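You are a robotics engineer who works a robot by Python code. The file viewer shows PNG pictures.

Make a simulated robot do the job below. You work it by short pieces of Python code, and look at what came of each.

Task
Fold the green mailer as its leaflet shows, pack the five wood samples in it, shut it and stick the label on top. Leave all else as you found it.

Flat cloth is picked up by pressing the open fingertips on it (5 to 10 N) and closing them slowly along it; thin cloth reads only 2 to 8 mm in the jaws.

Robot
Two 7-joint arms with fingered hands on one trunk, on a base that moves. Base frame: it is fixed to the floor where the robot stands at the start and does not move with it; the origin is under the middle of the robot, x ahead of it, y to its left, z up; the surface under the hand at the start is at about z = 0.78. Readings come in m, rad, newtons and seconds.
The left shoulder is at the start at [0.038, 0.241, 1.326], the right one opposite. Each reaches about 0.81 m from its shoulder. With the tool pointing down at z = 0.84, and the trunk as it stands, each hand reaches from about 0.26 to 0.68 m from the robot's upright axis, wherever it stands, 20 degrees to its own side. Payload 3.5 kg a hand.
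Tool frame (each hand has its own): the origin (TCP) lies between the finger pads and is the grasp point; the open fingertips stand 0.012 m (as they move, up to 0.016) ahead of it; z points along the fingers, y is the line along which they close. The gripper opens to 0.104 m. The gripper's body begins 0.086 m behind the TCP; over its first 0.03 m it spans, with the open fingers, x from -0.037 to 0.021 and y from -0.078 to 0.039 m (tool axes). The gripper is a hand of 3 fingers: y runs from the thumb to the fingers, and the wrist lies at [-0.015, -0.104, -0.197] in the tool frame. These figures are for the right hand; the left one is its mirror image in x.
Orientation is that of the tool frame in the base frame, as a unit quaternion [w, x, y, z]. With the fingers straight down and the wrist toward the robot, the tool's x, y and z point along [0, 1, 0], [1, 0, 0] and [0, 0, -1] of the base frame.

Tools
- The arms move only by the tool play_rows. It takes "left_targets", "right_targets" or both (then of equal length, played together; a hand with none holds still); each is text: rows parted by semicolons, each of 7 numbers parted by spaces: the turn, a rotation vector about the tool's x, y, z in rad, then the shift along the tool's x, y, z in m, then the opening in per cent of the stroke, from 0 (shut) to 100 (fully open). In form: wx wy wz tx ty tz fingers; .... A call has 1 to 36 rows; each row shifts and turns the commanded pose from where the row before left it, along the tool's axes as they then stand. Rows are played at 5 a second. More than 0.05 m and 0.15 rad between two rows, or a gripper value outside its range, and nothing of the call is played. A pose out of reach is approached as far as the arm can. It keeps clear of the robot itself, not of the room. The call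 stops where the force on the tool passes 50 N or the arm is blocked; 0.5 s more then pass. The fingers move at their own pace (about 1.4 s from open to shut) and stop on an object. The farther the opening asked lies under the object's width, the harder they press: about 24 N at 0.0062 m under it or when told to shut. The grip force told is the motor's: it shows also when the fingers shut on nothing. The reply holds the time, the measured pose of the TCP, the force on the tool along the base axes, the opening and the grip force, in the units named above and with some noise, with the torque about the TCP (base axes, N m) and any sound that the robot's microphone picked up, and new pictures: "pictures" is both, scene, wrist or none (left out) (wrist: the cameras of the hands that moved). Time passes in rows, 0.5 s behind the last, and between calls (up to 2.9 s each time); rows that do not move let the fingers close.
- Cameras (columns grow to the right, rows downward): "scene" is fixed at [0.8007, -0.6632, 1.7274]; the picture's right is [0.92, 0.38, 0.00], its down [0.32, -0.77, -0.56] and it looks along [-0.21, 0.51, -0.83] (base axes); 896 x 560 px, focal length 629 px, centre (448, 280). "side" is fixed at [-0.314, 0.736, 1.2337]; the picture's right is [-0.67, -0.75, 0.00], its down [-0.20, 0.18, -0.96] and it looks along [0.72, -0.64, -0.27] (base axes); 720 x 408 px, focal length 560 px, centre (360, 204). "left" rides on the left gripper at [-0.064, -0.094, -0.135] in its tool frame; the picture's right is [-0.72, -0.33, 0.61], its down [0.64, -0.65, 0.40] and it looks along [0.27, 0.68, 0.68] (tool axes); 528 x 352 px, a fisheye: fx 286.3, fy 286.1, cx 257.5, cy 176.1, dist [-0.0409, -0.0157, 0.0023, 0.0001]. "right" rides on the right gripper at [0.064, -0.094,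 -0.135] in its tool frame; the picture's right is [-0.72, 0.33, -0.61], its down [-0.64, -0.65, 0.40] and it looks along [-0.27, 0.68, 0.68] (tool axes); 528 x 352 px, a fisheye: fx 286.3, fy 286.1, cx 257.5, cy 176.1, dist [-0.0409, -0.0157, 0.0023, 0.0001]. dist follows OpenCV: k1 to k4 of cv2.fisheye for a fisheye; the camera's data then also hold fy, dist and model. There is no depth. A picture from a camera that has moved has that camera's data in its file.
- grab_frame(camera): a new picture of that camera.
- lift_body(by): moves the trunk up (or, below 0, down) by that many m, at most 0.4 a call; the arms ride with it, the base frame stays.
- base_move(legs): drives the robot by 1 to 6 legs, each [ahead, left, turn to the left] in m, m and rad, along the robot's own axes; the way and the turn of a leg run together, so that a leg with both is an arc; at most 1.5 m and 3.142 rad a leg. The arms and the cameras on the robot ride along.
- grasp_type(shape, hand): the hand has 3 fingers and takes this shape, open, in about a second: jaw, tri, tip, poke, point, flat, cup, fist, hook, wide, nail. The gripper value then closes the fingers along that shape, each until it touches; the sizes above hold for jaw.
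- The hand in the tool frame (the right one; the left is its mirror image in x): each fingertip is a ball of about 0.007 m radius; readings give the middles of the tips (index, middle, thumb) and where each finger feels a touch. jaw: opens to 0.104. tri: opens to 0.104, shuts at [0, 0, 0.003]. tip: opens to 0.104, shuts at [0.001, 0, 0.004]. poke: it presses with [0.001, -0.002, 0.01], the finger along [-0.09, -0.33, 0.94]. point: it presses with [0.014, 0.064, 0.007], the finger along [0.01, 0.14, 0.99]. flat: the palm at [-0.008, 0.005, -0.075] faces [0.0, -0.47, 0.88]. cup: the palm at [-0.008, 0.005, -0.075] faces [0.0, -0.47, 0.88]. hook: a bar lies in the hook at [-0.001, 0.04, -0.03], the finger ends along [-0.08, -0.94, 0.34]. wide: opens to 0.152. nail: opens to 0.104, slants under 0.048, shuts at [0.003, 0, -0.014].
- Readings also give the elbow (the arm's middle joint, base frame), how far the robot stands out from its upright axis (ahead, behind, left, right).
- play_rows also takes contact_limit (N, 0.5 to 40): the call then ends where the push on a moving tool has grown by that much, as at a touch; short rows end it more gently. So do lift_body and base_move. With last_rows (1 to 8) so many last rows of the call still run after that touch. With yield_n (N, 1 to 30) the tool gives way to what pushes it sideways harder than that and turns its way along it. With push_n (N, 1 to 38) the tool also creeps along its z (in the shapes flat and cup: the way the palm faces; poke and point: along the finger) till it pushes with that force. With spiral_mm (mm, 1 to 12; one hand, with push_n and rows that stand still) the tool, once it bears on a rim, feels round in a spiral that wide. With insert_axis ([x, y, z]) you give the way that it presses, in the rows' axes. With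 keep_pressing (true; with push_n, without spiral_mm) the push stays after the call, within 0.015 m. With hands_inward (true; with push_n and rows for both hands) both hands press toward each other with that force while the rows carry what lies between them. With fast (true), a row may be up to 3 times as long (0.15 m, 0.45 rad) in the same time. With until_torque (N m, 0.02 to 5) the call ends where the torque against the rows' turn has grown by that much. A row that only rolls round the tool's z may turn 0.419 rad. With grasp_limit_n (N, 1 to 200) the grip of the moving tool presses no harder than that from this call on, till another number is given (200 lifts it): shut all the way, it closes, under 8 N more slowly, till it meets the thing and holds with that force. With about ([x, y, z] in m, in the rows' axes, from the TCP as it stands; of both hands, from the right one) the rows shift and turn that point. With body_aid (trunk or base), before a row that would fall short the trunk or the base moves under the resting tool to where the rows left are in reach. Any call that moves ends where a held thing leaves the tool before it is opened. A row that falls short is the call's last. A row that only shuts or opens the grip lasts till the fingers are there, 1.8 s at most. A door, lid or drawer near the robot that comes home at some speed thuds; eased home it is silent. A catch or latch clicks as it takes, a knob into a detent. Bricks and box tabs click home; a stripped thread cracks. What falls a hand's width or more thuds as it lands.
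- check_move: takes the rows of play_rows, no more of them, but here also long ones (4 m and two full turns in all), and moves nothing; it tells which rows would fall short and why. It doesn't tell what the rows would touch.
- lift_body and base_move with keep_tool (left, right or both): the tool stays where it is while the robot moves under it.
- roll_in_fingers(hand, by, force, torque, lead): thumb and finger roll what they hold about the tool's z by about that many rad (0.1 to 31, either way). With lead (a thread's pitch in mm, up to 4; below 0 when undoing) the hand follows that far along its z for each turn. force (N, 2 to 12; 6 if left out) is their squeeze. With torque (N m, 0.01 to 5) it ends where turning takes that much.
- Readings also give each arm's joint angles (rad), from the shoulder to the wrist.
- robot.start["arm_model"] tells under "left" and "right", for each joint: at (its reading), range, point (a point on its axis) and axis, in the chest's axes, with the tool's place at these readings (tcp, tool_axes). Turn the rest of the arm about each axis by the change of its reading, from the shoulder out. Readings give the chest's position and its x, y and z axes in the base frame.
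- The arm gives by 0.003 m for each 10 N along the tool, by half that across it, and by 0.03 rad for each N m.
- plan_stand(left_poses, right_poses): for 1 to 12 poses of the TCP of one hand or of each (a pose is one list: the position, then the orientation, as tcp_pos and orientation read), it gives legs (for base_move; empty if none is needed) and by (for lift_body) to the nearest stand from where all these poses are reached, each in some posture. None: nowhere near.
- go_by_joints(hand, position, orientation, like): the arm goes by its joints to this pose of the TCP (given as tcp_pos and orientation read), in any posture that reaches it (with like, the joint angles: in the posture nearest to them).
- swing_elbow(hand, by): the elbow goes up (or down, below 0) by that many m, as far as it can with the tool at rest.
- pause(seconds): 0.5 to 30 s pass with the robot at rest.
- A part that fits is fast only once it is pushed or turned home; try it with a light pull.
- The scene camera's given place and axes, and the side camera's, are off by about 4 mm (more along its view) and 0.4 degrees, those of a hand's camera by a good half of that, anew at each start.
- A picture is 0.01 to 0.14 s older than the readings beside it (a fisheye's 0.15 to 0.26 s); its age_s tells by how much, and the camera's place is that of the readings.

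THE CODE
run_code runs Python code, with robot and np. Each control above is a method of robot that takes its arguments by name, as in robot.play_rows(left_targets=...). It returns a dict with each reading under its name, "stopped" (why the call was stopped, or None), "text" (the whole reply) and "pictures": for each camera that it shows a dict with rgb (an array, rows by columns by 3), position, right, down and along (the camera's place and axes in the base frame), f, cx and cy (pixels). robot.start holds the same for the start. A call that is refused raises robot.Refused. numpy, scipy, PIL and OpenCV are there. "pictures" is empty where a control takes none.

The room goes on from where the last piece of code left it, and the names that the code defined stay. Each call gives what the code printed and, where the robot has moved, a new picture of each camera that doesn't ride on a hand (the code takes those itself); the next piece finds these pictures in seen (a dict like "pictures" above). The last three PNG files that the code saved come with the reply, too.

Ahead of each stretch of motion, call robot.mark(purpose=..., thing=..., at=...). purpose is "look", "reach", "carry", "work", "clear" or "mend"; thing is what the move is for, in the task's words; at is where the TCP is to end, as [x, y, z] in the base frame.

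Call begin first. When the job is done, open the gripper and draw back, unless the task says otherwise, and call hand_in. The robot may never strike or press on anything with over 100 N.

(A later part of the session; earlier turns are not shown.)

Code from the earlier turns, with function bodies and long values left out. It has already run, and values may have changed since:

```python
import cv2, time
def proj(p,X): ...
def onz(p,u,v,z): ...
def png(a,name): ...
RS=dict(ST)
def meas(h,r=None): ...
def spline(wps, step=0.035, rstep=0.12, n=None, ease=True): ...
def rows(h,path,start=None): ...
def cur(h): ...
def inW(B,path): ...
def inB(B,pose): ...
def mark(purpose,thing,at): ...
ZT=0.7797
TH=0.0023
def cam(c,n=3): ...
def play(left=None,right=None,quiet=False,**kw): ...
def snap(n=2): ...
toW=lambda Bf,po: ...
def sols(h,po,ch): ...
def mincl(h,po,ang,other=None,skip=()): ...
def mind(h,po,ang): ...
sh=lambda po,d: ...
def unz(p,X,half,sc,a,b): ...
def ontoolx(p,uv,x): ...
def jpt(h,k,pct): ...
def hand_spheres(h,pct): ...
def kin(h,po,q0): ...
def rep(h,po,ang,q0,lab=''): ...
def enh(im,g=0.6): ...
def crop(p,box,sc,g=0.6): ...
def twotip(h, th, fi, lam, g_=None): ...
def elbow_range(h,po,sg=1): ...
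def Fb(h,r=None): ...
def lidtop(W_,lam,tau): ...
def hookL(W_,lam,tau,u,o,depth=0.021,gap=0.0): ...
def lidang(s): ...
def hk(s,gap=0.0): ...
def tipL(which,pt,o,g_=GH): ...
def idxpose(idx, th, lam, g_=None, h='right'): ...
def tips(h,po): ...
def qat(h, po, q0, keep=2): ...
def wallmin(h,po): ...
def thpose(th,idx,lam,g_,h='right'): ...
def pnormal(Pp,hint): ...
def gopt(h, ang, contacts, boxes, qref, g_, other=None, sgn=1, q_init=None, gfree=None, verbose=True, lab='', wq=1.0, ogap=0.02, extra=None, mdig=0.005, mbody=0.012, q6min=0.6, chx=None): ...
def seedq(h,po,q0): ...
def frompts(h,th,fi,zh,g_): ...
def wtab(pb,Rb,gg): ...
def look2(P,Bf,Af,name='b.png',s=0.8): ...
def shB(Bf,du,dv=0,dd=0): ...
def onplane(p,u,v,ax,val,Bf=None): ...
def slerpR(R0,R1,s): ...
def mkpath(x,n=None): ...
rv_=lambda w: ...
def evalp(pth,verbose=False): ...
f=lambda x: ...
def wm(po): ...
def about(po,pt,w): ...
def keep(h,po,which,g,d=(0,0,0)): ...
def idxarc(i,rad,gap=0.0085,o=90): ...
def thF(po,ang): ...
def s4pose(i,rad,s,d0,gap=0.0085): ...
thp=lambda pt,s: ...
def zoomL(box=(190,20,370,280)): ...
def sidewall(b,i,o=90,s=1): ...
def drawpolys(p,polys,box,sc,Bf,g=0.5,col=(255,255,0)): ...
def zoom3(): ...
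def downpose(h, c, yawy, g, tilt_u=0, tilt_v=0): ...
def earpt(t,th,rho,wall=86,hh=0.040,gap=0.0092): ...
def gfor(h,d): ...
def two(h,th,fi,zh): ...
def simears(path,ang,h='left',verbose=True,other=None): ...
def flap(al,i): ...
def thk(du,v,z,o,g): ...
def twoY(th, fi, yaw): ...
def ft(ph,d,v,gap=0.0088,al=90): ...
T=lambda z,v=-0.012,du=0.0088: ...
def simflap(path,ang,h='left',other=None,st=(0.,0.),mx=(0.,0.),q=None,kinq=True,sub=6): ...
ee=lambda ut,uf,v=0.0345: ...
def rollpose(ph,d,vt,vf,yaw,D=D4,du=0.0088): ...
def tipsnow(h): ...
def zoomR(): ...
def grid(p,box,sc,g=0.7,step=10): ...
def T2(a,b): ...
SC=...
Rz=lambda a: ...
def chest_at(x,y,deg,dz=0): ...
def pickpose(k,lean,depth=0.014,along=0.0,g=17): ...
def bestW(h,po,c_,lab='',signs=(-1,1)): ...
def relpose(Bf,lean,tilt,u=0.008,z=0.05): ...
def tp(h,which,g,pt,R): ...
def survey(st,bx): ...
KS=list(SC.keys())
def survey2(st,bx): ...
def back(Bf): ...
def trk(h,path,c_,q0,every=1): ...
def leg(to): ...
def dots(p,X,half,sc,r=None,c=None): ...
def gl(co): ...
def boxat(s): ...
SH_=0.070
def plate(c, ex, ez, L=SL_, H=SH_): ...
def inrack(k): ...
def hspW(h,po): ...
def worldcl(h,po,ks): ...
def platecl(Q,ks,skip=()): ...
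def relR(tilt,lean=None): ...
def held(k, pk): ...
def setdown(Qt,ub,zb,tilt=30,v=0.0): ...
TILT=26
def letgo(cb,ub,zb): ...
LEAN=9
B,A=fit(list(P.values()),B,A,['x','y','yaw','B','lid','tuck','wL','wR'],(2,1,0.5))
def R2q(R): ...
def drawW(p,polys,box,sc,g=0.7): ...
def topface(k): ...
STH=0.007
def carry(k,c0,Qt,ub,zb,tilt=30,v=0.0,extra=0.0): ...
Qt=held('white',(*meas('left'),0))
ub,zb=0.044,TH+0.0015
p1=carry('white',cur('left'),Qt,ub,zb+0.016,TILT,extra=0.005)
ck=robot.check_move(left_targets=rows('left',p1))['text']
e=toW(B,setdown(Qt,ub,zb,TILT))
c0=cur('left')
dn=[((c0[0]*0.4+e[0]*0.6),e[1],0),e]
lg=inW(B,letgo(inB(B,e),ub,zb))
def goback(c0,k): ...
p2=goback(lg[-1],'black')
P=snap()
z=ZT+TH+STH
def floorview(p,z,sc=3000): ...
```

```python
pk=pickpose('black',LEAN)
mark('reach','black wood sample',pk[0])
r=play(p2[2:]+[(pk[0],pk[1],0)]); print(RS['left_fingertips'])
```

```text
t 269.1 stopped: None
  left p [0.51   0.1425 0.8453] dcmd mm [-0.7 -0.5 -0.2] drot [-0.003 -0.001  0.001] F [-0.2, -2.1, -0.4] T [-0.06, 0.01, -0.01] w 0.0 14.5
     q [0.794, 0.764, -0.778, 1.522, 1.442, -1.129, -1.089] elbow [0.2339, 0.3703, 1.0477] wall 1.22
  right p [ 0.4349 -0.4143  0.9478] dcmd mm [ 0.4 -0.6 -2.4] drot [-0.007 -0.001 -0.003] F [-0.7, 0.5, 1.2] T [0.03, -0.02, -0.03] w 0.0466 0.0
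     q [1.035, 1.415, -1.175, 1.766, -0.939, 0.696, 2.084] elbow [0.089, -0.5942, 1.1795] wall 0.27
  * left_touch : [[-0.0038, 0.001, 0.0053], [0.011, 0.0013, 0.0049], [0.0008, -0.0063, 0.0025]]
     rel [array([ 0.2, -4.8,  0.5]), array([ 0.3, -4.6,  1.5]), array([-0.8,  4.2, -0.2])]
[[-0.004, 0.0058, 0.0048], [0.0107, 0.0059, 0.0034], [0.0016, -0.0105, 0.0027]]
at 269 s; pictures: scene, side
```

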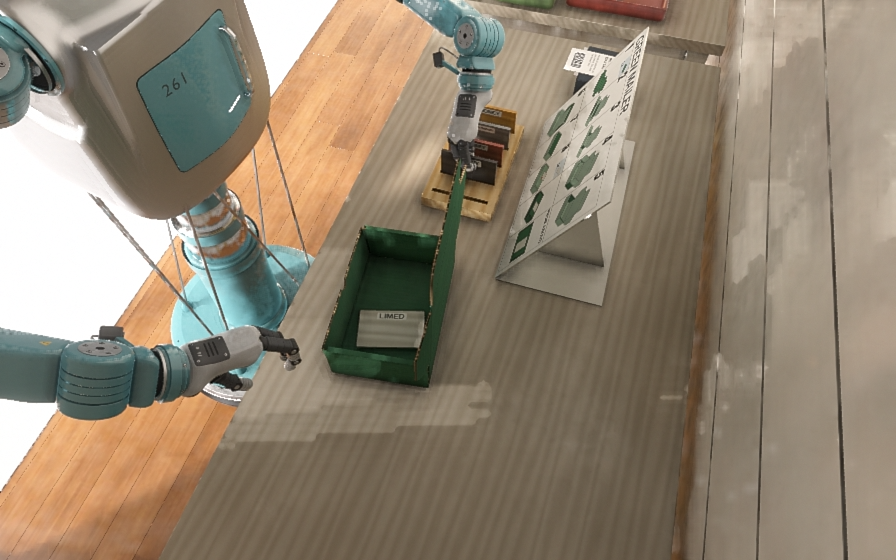

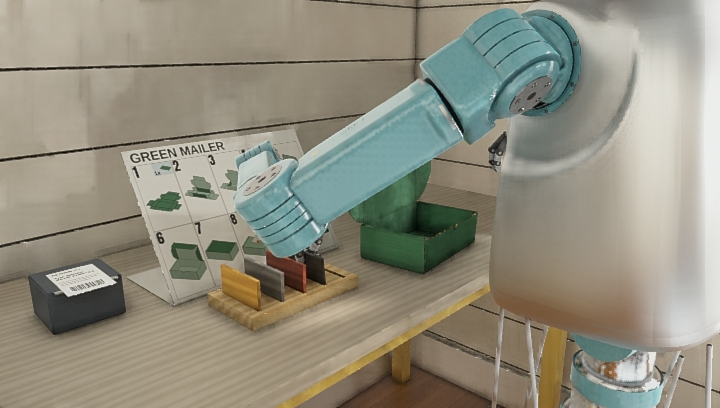

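```python
pL=cam('left',2); png(drawW(pL,[topface(k) for k in KS[1:]],(150,60,528,352),4),'a.png')
print(robot.grab_frame(camera='left')['text'][:600])
```

```text
taken
at 269 s; pictures: a.png
```

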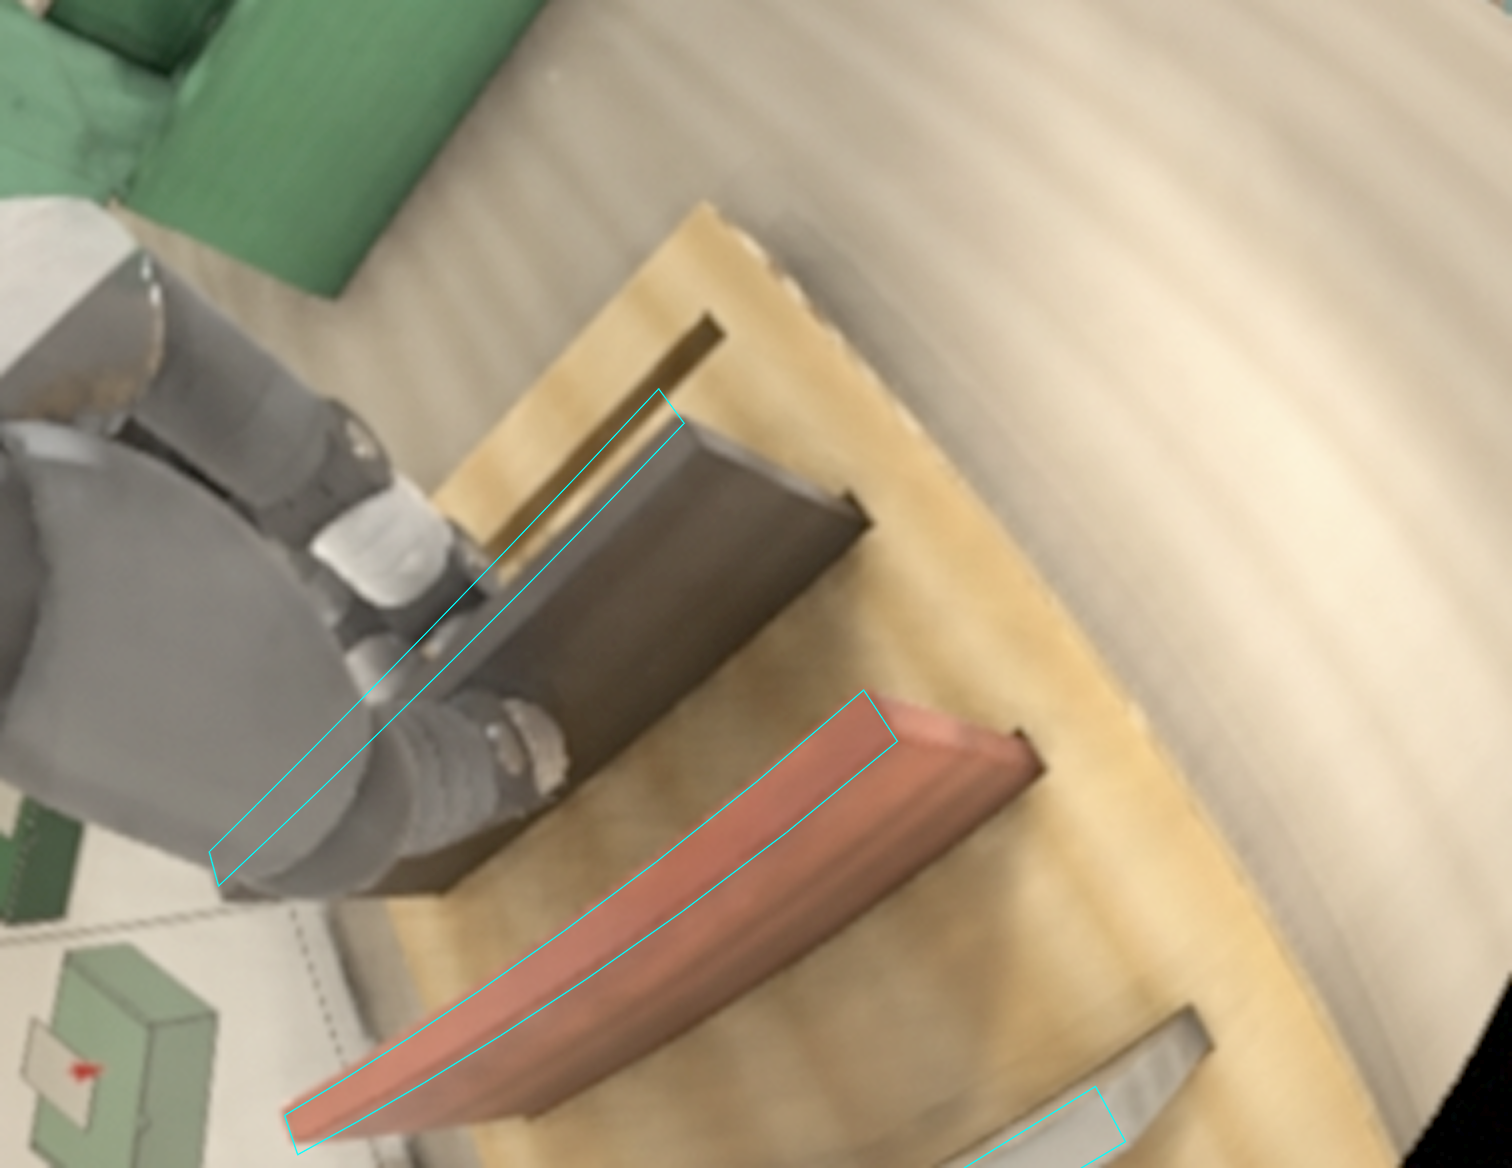

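```python
for k in KS: SC[k]=(SC[k][0],SC[k][1]-0.002)
def place_sample(k,ub,zb,v,nxt):
    c0=cur('left'); pk=pickpose(k,LEAN); Qt=held(k,pk)+[0,-0.0015,0]
    p1=carry(k,(np.array([*pk[0][:2],c0[0][2]]),c0[1],0),Qt,ub,zb,TILT,v)
    lg=inW(B,letgo(inB(B,p1[-1]),ub,zb)); p2=goback(lg[-1],nxt) if nxt else []
    rest=KS[KS.index(k)+1:]
    print('plate',[platecl(po[0]+Qt@po[1].T,rest,skip=('floor',)).split()[1] for po in p1])
    print('hand',[round(mind('left',inB(B,(po[0],po[1],max(po[2],5))),A)*1e3) for po in p1+lg+p2])
    return p1,lg,p2
def after():
    global P
    P=snap(); png(np.concatenate([floorview(P[c],zb+STH-0.0015) for c in('scene','left')],1),'a.png')
ub,zb=0.038,TH+STH+0.0015
p1,lg,p2=place_sample('black',ub,zb,0.004,'red')
mark('carry','black wood sample',p1[-1][0])
r=play(p1+lg+p2[:2]); after()
```

```text
plate ['41', '42', '44', '51', '75', '65', '32', '23', '14', '19', '17', '17', '17', '17', '16', '16']
hand [72, 87, 88, 84, 70, 58, 60, 65, 62, 59, 60, 52, 50, 47, 41, 40, 40, 37, 28, 19, 16, 36, 39, 40, 37, 29, 38, 37, 57, 54, 59, 81, 104, 100, 95, 72, 52]
t 274.1 stopped: None
  left p [ 0.5081 -0.1615  0.8628] dcmd mm [-0.5  2.1 -0.6] drot [ 0.    -0.001  0.003] F [0.2, 0.3, -0.5] T [0.02, -0.04, -0.01] w 0.0522 0.1
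     q [0.867, 0.178, -0.977, 1.386, 1.004, -0.794, -0.56] elbow [0.2796, 0.2046, 1.0036] wall 1.05
  right p [ 0.435  -0.4141  0.9479] dcmd mm [ 0.5 -0.4 -2.3] drot [-0.007 -0.001 -0.003] F [0.0, -1.3, -0.4] T [-0.01, -0.01, 0.0] w 0.0466 0.1
     q [1.037, 1.417, -1.175, 1.768, -0.941, 0.698, 2.087] elbow [0.089, -0.5942, 1.1795] wall 0.27
at 274 s; pictures: scene, side, a.png
```

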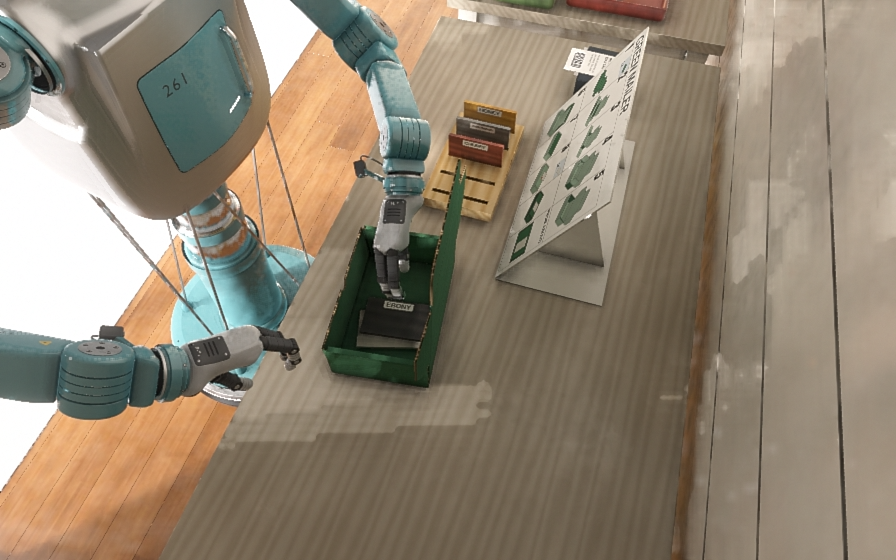

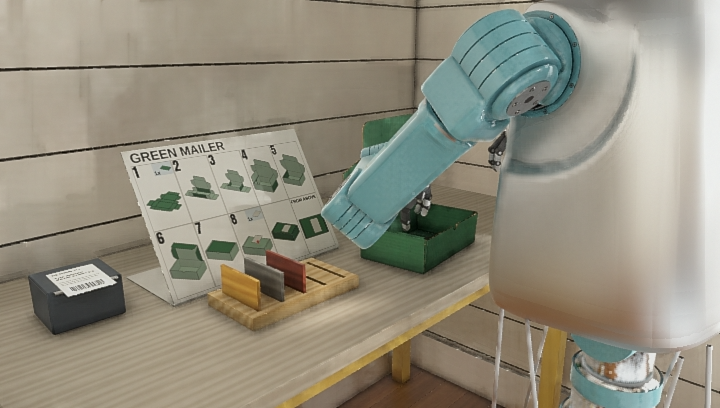

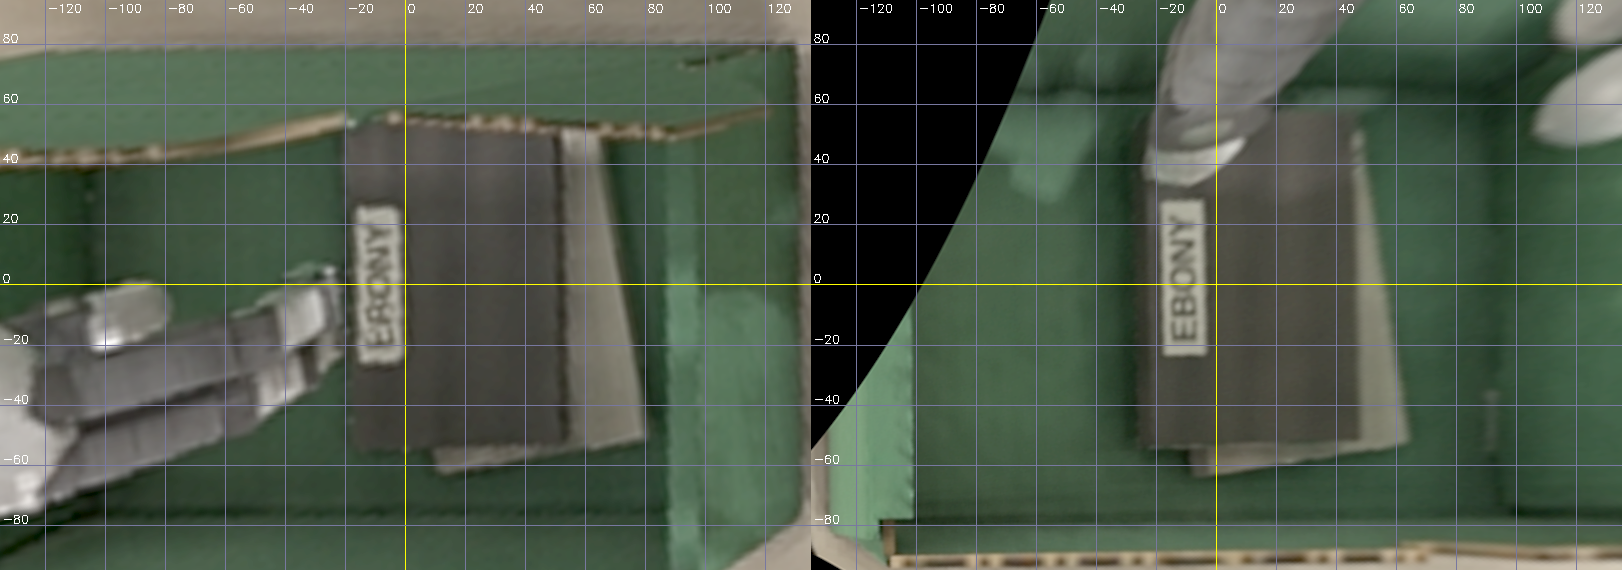

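```python
def fetch(k):
    pk=pickpose(k,LEAN); mark('reach',k+' wood sample',pk[0])
    r=play(p2[2:]+[(pk[0],pk[1],0)]); print(RS['left_fingertips'])
    png(drawW(cam('left',2),[topface(j) for j in KS[KS.index(k):]],(150,60,528,352),2),'a.png')
fetch('red')
```

```text
t 278.8 stopped: None
  left p [0.5065 0.1905 0.8452] dcmd mm [-0.6 -0.2 -0.3] drot [ 0.001 -0.001 -0.001] F [-0.2, 0.1, 0.5] T [-0.02, -0.01, -0.02] w 0.0029 15.4
     q [0.771, 0.857, -0.747, 1.494, 1.545, -1.141, -1.208] elbow [0.2218, 0.3909, 1.0572] wall 1.24
  right p [ 0.435  -0.414   0.9478] dcmd mm [ 0.5 -0.3 -2.4] drot [-0.007 -0.001 -0.003] F [0.1, 0.3, 0.2] T [0.03, 0.0, -0.03] w 0.0466 0.0
     q [1.037, 1.417, -1.175, 1.768, -0.941, 0.698, 2.087] elbow [0.089, -0.5942, 1.1795] wall 0.27
  * left_touch : [[-0.0062, 0.0019, 0.0039], [0.0111, 0.0017, 0.004], [0.0003, -0.006, 0.0028]]
     rel [array([ 0. , -5. ,  0.5]), array([ 0.4, -6.2,  1.2]), array([-0.4,  5.4, -0.2])]
[[-0.0062, 0.0069, 0.0034], [0.0107, 0.0079, 0.0028], [0.0007, -0.0114, 0.003]]
at 279 s; pictures: scene, side, a.png
```

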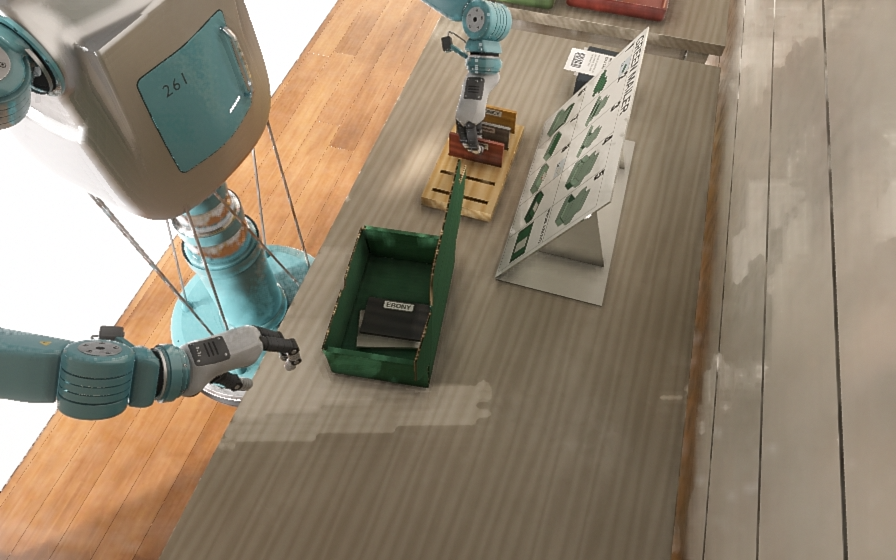

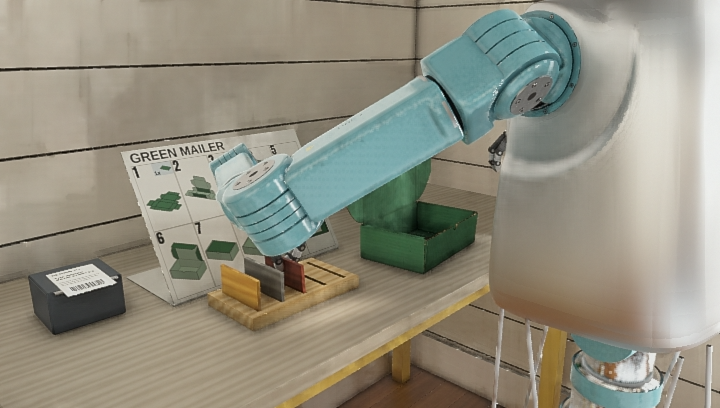

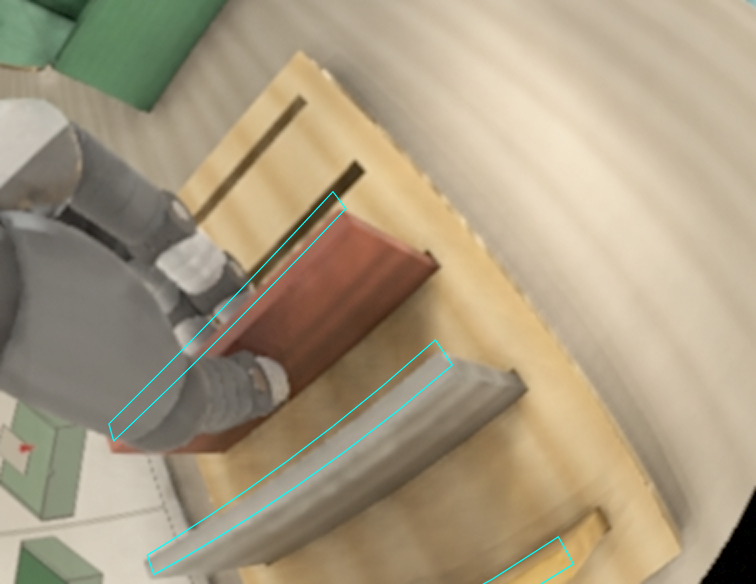

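```python
STH=0.0076
ub,zb=0.040,TH+2*STH+0.0015
p1,lg,p2=place_sample('red',ub,zb,0.004,'grey')
mark('carry','red wood sample',p1[-1][0])
r=play(p1+lg+p2[:2]); after()
```

```text
plate ['41', '41', '43', '51', '72', '107', '76', '37', '23', '16', '19', '17', '17', '17', '17', '16', '16']
hand [73, 97, 120, 127, 112, 86, 63, 60, 64, 63, 59, 60, 53, 50, 50, 43, 40, 40, 40, 37, 27, 24, 42, 43, 43, 35, 29, 40, 39, 59, 56, 69, 98, 107, 104, 100, 95, 73, 52]
t 284.2 stopped: None
  left p [ 0.5072 -0.1634  0.8716] dcmd mm [-1.5  1.1 -0.2] drot [-0.001  0.    -0.002] F [0.8, 0.6, -0.2] T [0.0, 0.01, -0.01] w 0.0528 0.0
     q [0.883, 0.18, -0.977, 1.407, 0.998, -0.817, -0.532] elbow [0.287, 0.2024, 1.0082] wall 1.05
  right p [ 0.435  -0.414   0.9477] dcmd mm [ 0.5 -0.3 -2.5] drot [-0.007 -0.001 -0.003] F [-0.3, 0.6, 1.2] T [-0.01, -0.02, -0.01] w 0.0466 0.0
     q [1.038, 1.419, -1.173, 1.77, -0.941, 0.698, 2.087] elbow [0.089, -0.5942, 1.1795] wall 0.27
at 284 s; pictures: scene, side, a.png
```

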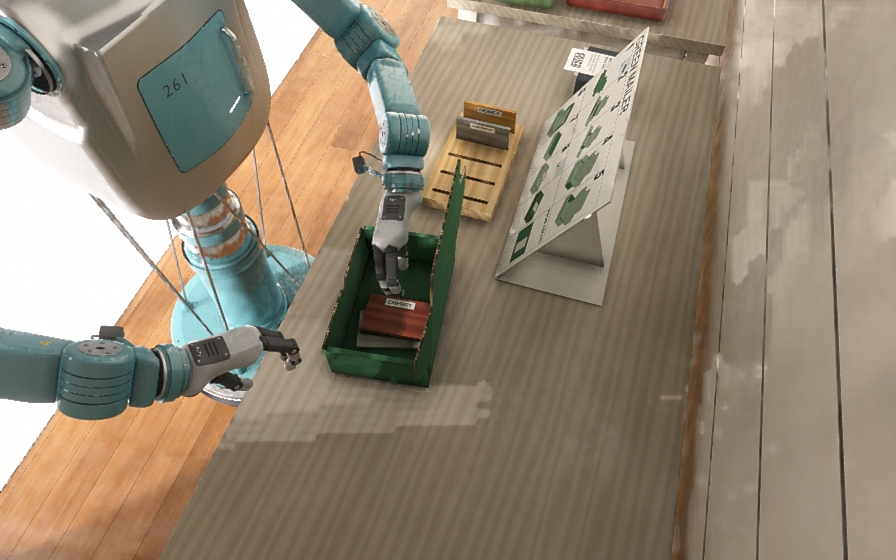

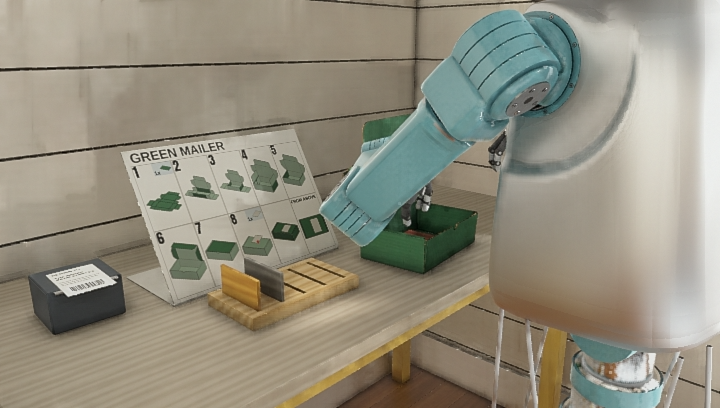

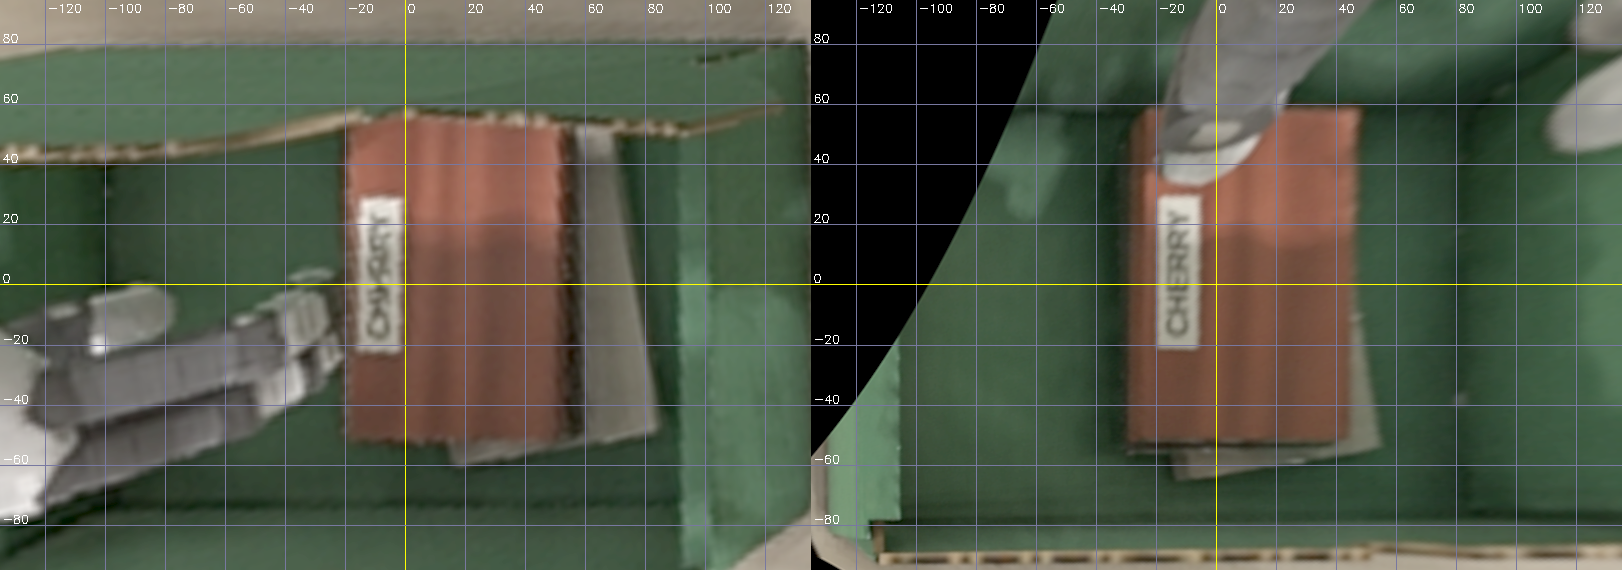

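```python
fetch('grey')
```

```text
t 289.3 stopped: None
  left p [0.5043 0.2393 0.8453] dcmd mm [ 0.6 -1.1 -0.2] drot [-0.003  0.001  0.007] F [2.3, -1.6, 0.2] T [-0.04, -0.03, 0.18] w 0.0 15.4
     q [0.75, 0.935, -0.717, 1.428, 1.655, -1.159, -1.342] elbow [0.2065, 0.408, 1.0718] wall 1.26
  right p [ 0.4352 -0.4143  0.9477] dcmd mm [ 0.7 -0.6 -2.5] drot [-0.007 -0.001 -0.003] F [-0.6, -0.5, 0.5] T [0.03, 0.0, 0.01] w 0.0466 0.1
     q [1.037, 1.417, -1.175, 1.768, -0.941, 0.698, 2.087] elbow [0.089, -0.5942, 1.1795] wall 0.27
  * left_touch : [[-0.0127, -0.001, 0.005], [0.0111, 0.0009, 0.0029], [-0.0016, -0.0071, 0.003]]
     rel [array([-0.8, -5.2, -1.2]), array([-0.1, -4.5, -0.1]), array([0.5, 3.3, 0.1])]
[[-0.0119, 0.0042, 0.0062], [0.0112, 0.0054, 0.003], [-0.0021, -0.0104, 0.0029]]
at 289 s; pictures: scene, side, a.png
```

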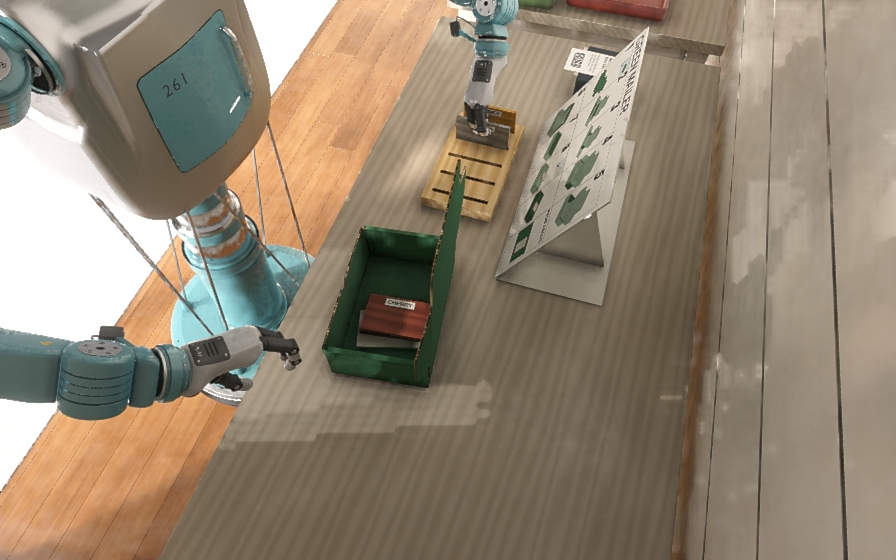

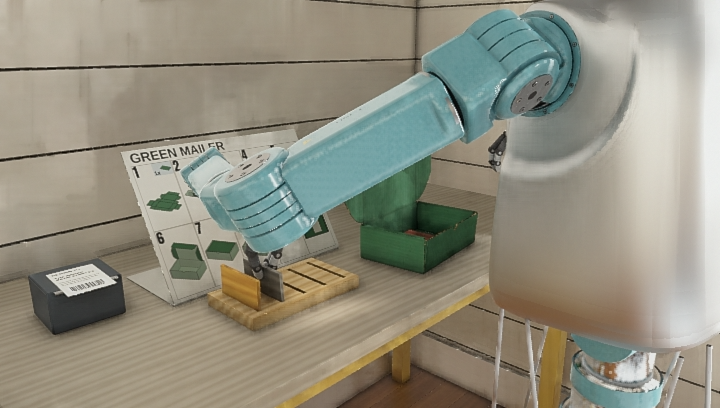

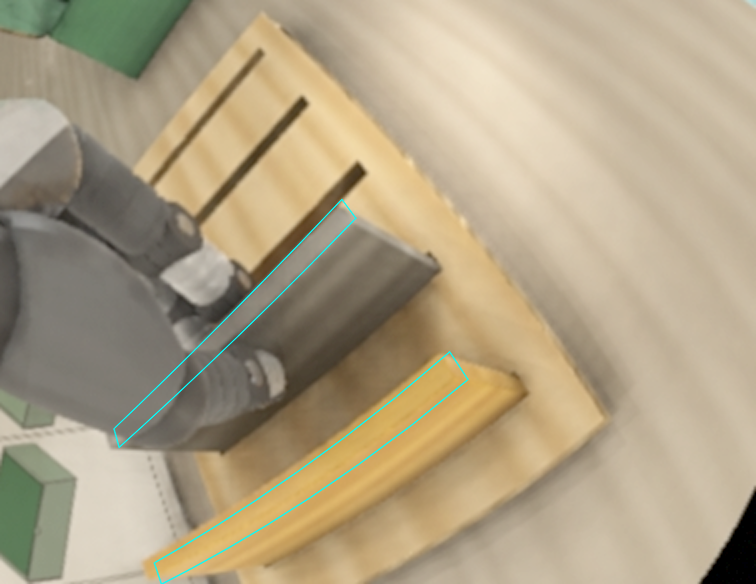

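```python
ub,zb=0.040,TH+3*STH+0.0015
p1,lg,p2=place_sample('grey',ub,zb,0.003,'yellow')
mark('carry','grey wood sample',p1[-1][0])
r=play(p1); print(RS['left_fingertips'])
P=snap(); pm_,Rm_=meas('left'); Q=pm_+(held('grey',pickpose('grey',LEAN))+[0,-0.0015,0])@Rm_.T
png(np.concatenate([drawW(P['left'],[Q],(200,60,500,352),3),drawW(P['right'],[Q],(60,0,300,234),4)[:876,:900]],1),'a.png')
```

```text
plate ['42', '42', '44', '49', '65', '91', '128', '105', '62', '30', '24', '12', '19', '18', '18', '18', '18', '17', '17']
hand [72, 95, 119, 125, 130, 134, 111, 80, 62, 62, 66, 62, 59, 61, 53, 52, 51, 46, 41, 41, 41, 41, 35, 32, 42, 40, 41, 35, 29, 38, 37, 55, 56, 64, 91, 111, 108, 105, 102, 99, 95, 72, 52]
t 293.6 stopped: None
  left p [ 0.5157 -0.2014  0.8604] dcmd mm [-0.2  0.4 -1.2] drot [-0.002  0.001  0.003] F [0.2, 0.6, -0.2] T [-0.04, -0.03, -0.03] w 0.0 14.8
     q [0.846, 0.103, -0.974, 1.257, 1.148, -0.607, -0.738] elbow [0.2764, 0.1824, 0.9976] wall 1.03
  right p [ 0.435  -0.4139  0.9479] dcmd mm [ 0.5 -0.2 -2.3] drot [-0.007 -0.001 -0.003] F [-0.5, 0.3, -0.4] T [0.01, -0.03, 0.0] w 0.0466 0.1
     q [1.038, 1.419, -1.173, 1.772, -0.941, 0.7, 2.089] elbow [0.0845, -0.5924, 1.1779] wall 0.28
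  * left_touch : [[-0.0084, 0.0017, 0.0036], [0.0107, 0.0036, 0.0027], [-0.0036, -0.0059, 0.0038]]
     rel [array([ 0.4, -3. , -1.6]), array([-1.3, -3.9, -1.9]), array([-1.5,  4.5,  0.9])]
[[-0.0088, 0.0047, 0.0052], [0.012, 0.0075, 0.0046], [-0.0021, -0.0104, 0.0029]]
at 294 s; pictures: scene, side, a.png
```

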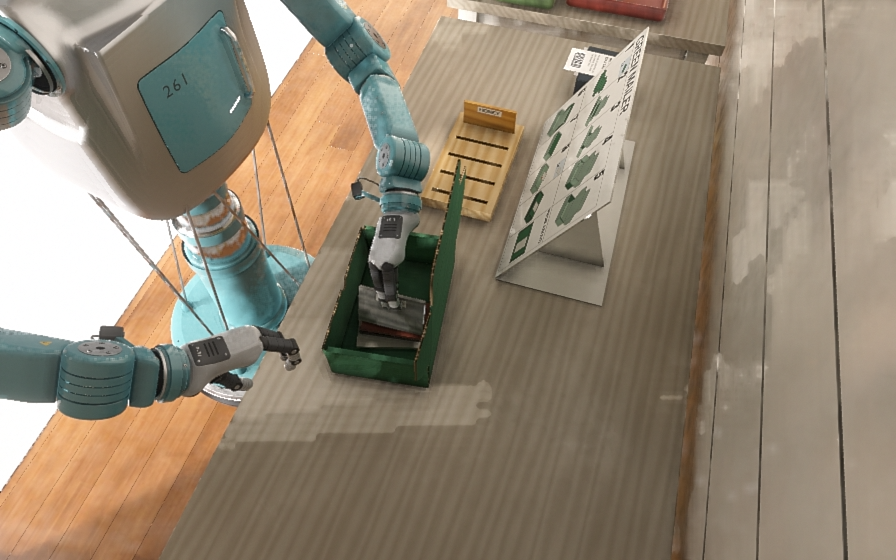

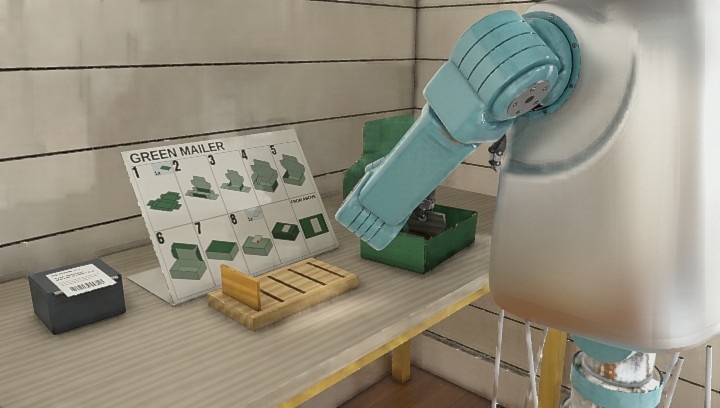

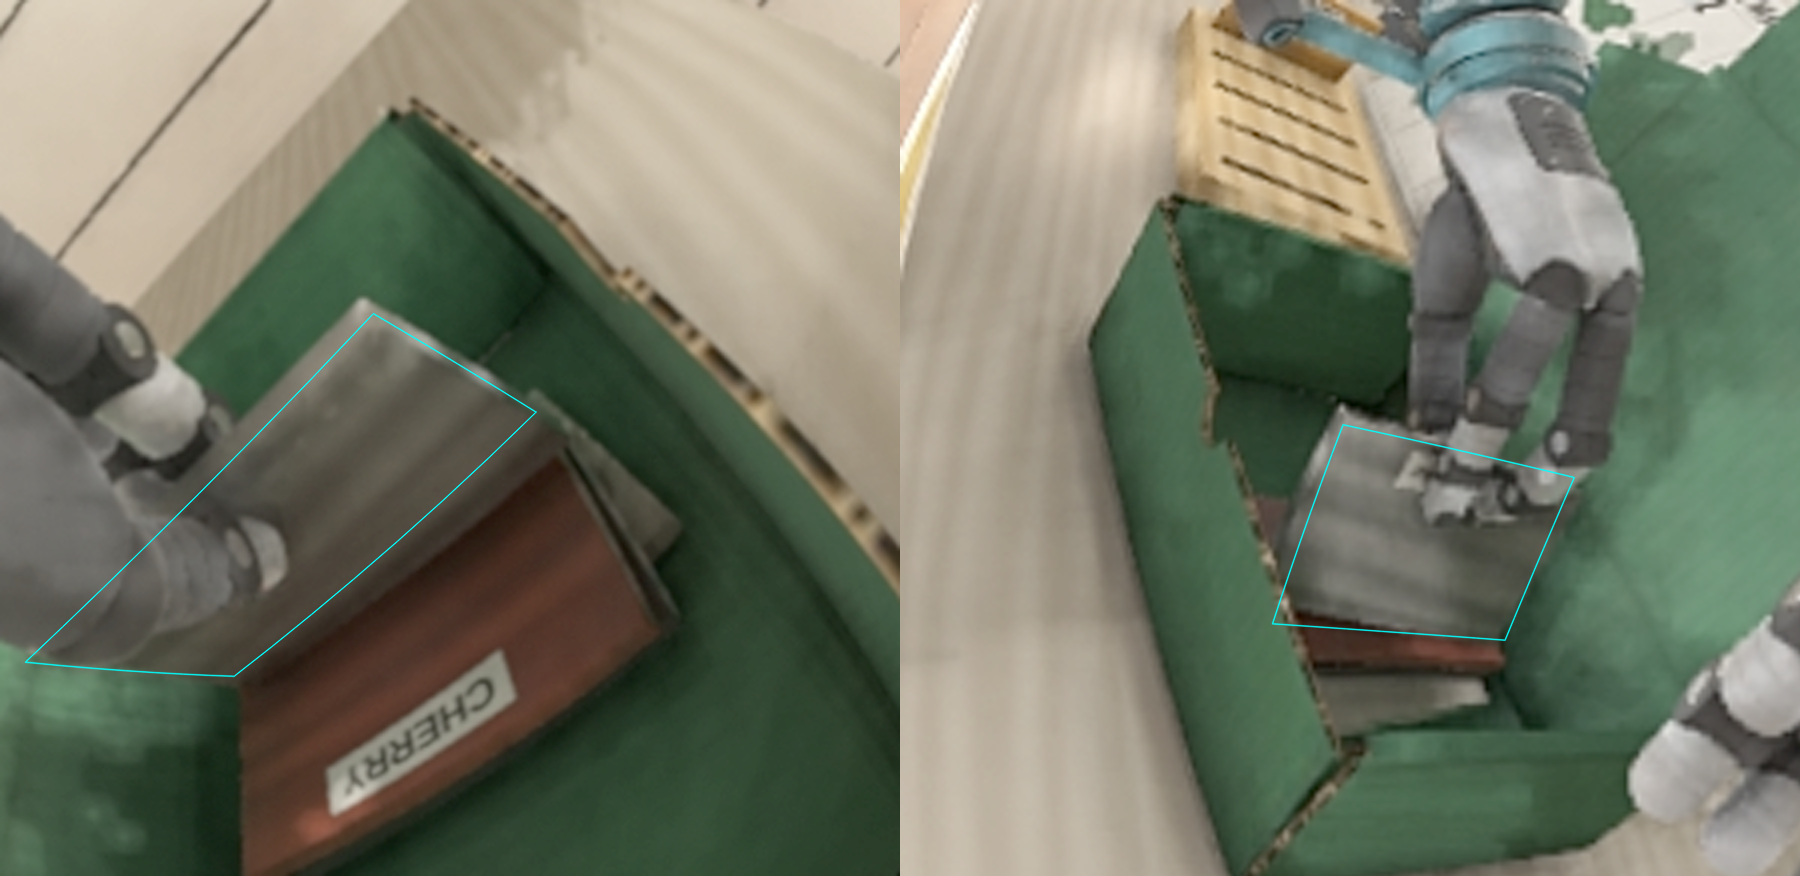

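```python
r=play(lg+p2[:2]); after()
```

```text
t 295.6 stopped: None
  left p [ 0.5066 -0.1609  0.8707] dcmd mm [-0.3  0.4 -0.4] drot [ 0.001 -0.002  0.002] F [0.0, 0.6, 0.1] T [0.01, 0.03, 0.01] w 0.052 0.1
     q [0.902, 0.199, -1.016, 1.419, 1.0, -0.803, -0.499] elbow [0.2885, 0.2131, 1.0101] wall 1.06
  right p [ 0.4351 -0.4141  0.9475] dcmd mm [ 0.6 -0.4 -2.7] drot [-0.007 -0.001 -0.003] F [0.1, -0.3, -0.1] T [-0.01, -0.01, -0.01] w 0.0466 0.0
     q [1.037, 1.419, -1.175, 1.768, -0.941, 0.698, 2.087] elbow [0.0819, -0.5918, 1.179] wall 0.28
at 296 s; pictures: scene, side, a.png
```

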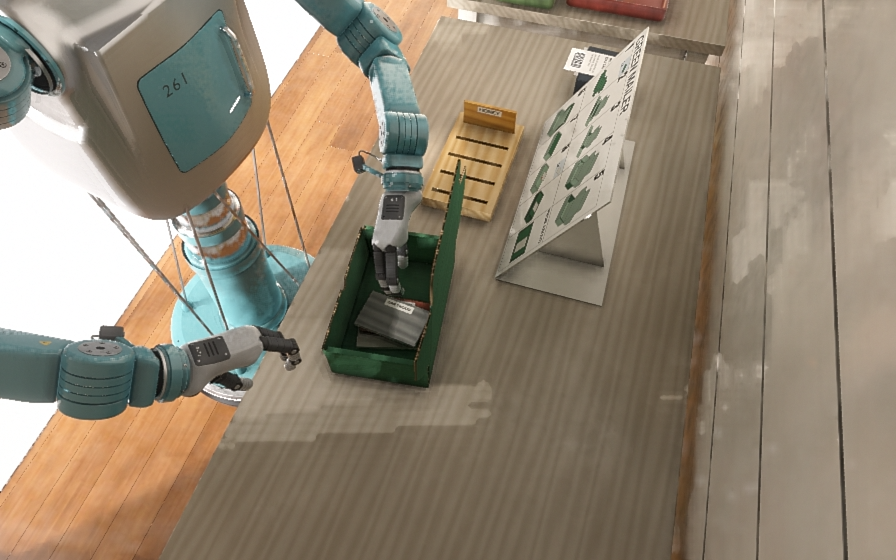

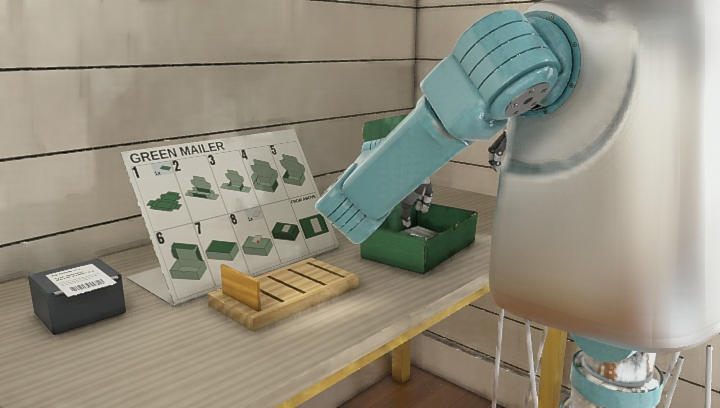

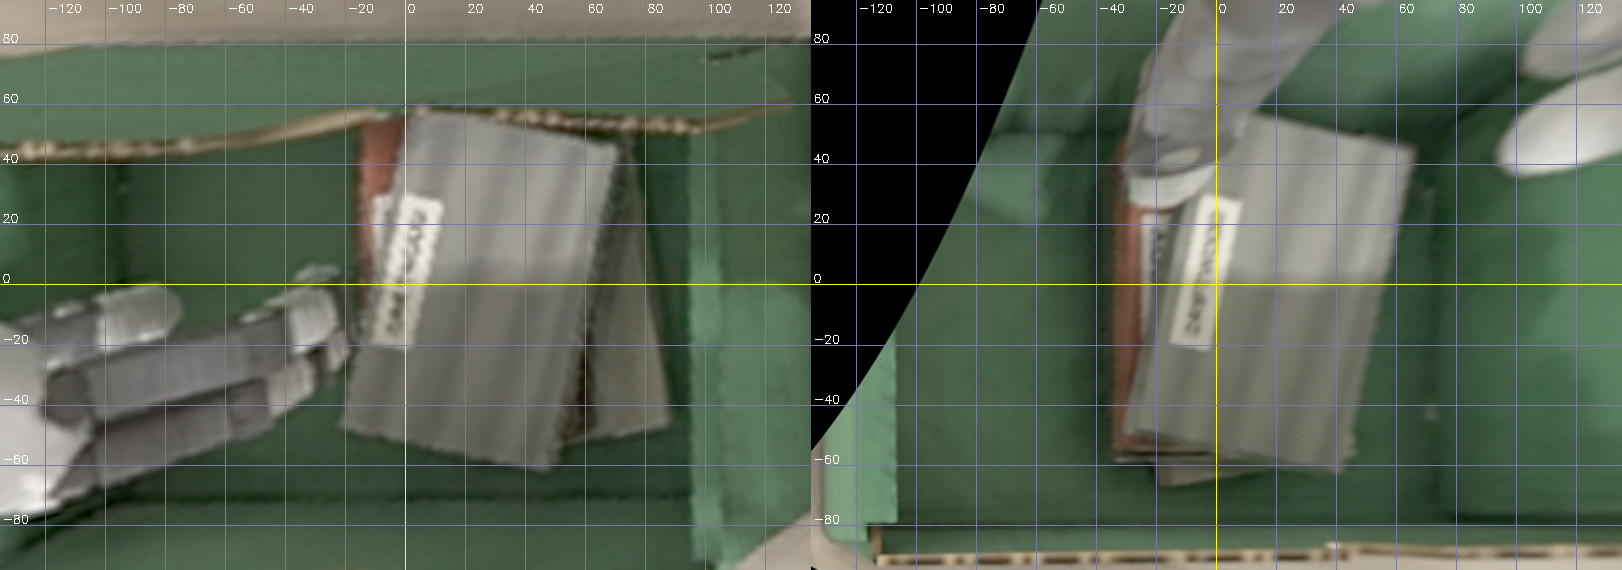

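```python
fetch('yellow')
```

```text
t 300.8 stopped: None
  left p [0.4987 0.2908 0.847 ] dcmd mm [-0.6 -0.4  1.5] drot [-0.003  0.005  0.003] F [-0.8, 0.0, -1.1] T [-0.02, 0.0, 0.02] w 0.0044 15.5
     q [0.763, 1.009, -0.728, 1.333, 1.766, -1.194, -1.491] elbow [0.1979, 0.422, 1.0831] wall 1.27
  right p [ 0.435  -0.414   0.9478] dcmd mm [ 0.5 -0.3 -2.4] drot [-0.007 -0.001 -0.003] F [0.0, -0.3, -0.1] T [0.0, -0.02, 0.02] w 0.0466 0.1
     q [1.038, 1.419, -1.173, 1.77, -0.941, 0.698, 2.087] elbow [0.0819, -0.5918, 1.179] wall 0.28
  * left_touch : [[-0.0058, 0.0014, 0.0038], [0.0108, 0.0011, 0.0039], [-0.0002, -0.0061, 0.0013]]
     rel [array([ 0.1, -2.8, -0.5]), array([ 0.1, -5.6,  0.7]), array([ 0.7,  6.1, -1.6])]
[[-0.0059, 0.0042, 0.0043], [0.0107, 0.0067, 0.0032], [-0.0009, -0.0122, 0.0029]]
at 301 s; pictures: scene, side, a.png
```

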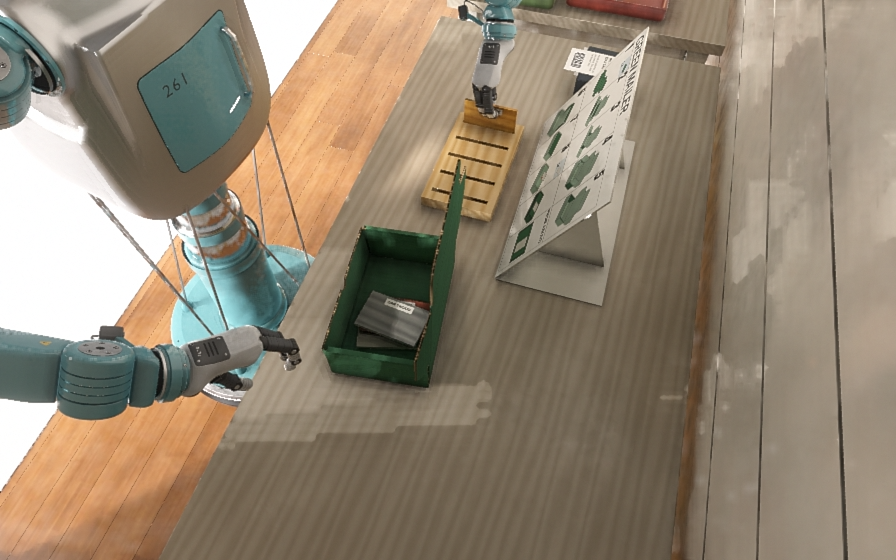

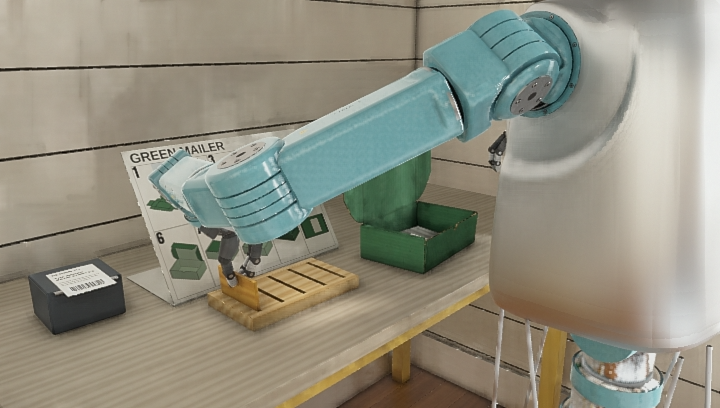

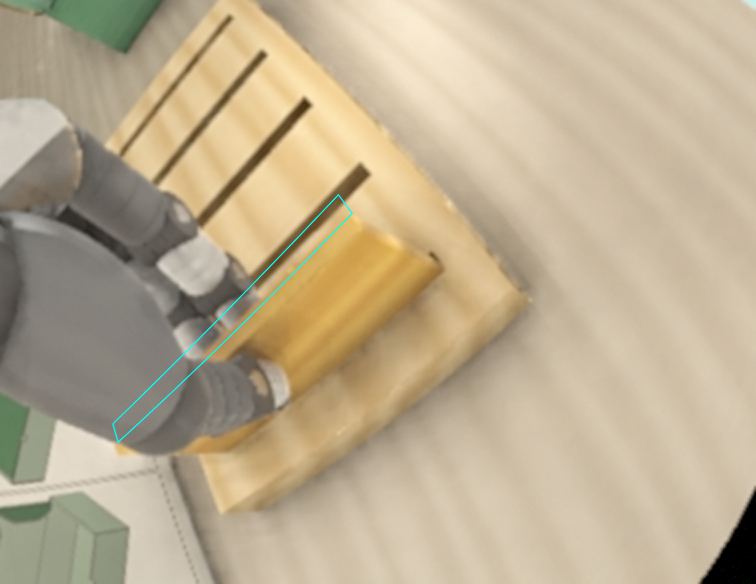

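```python
ub,zb=0.040,TH+4*STH+0.0025
p1,lg,_=place_sample('yellow',ub,zb,0.004,None); p2=goback(lg[-1],'white')
mark('carry','yellow wood sample',p1[-1][0])
r=play(p1+lg+p2[:2]); after()
```

```text
plate ['287', '284', '281', '276', '262', '239', '206', '165', '120', '74', '36', '23', '17', '19', '17', '17', '17', '17', '17', '16']
hand [73, 96, 119, 125, 129, 132, 136, 127, 90, 64, 60, 65, 63, 59, 60, 55, 51, 50, 48, 41, 41, 41, 40, 40, 40]
t 306.8 stopped: None
  left p [ 0.5081 -0.1587  0.8812] dcmd mm [ 0.9 -0.3  0.7] drot [-0.001  0.001  0.001] F [0.0, 0.6, 0.4] T [0.02, 0.0, -0.02] w 0.0508 0.1
     q [0.92, 0.206, -1.009, 1.436, 1.002, -0.834, -0.48] elbow [0.2926, 0.2065, 1.0162] wall 1.05
  right p [ 0.4351 -0.4141  0.9476] dcmd mm [ 0.6 -0.4 -2.6] drot [-0.007 -0.001 -0.003] F [-0.4, 0.2, 0.2] T [-0.01, -0.04, -0.03] w 0.0466 0.1
     q [1.037, 1.419, -1.175, 1.768, -0.941, 0.698, 2.087] elbow [0.0819, -0.5918, 1.179] wall 0.28
at 307 s; pictures: scene, side, a.png
```

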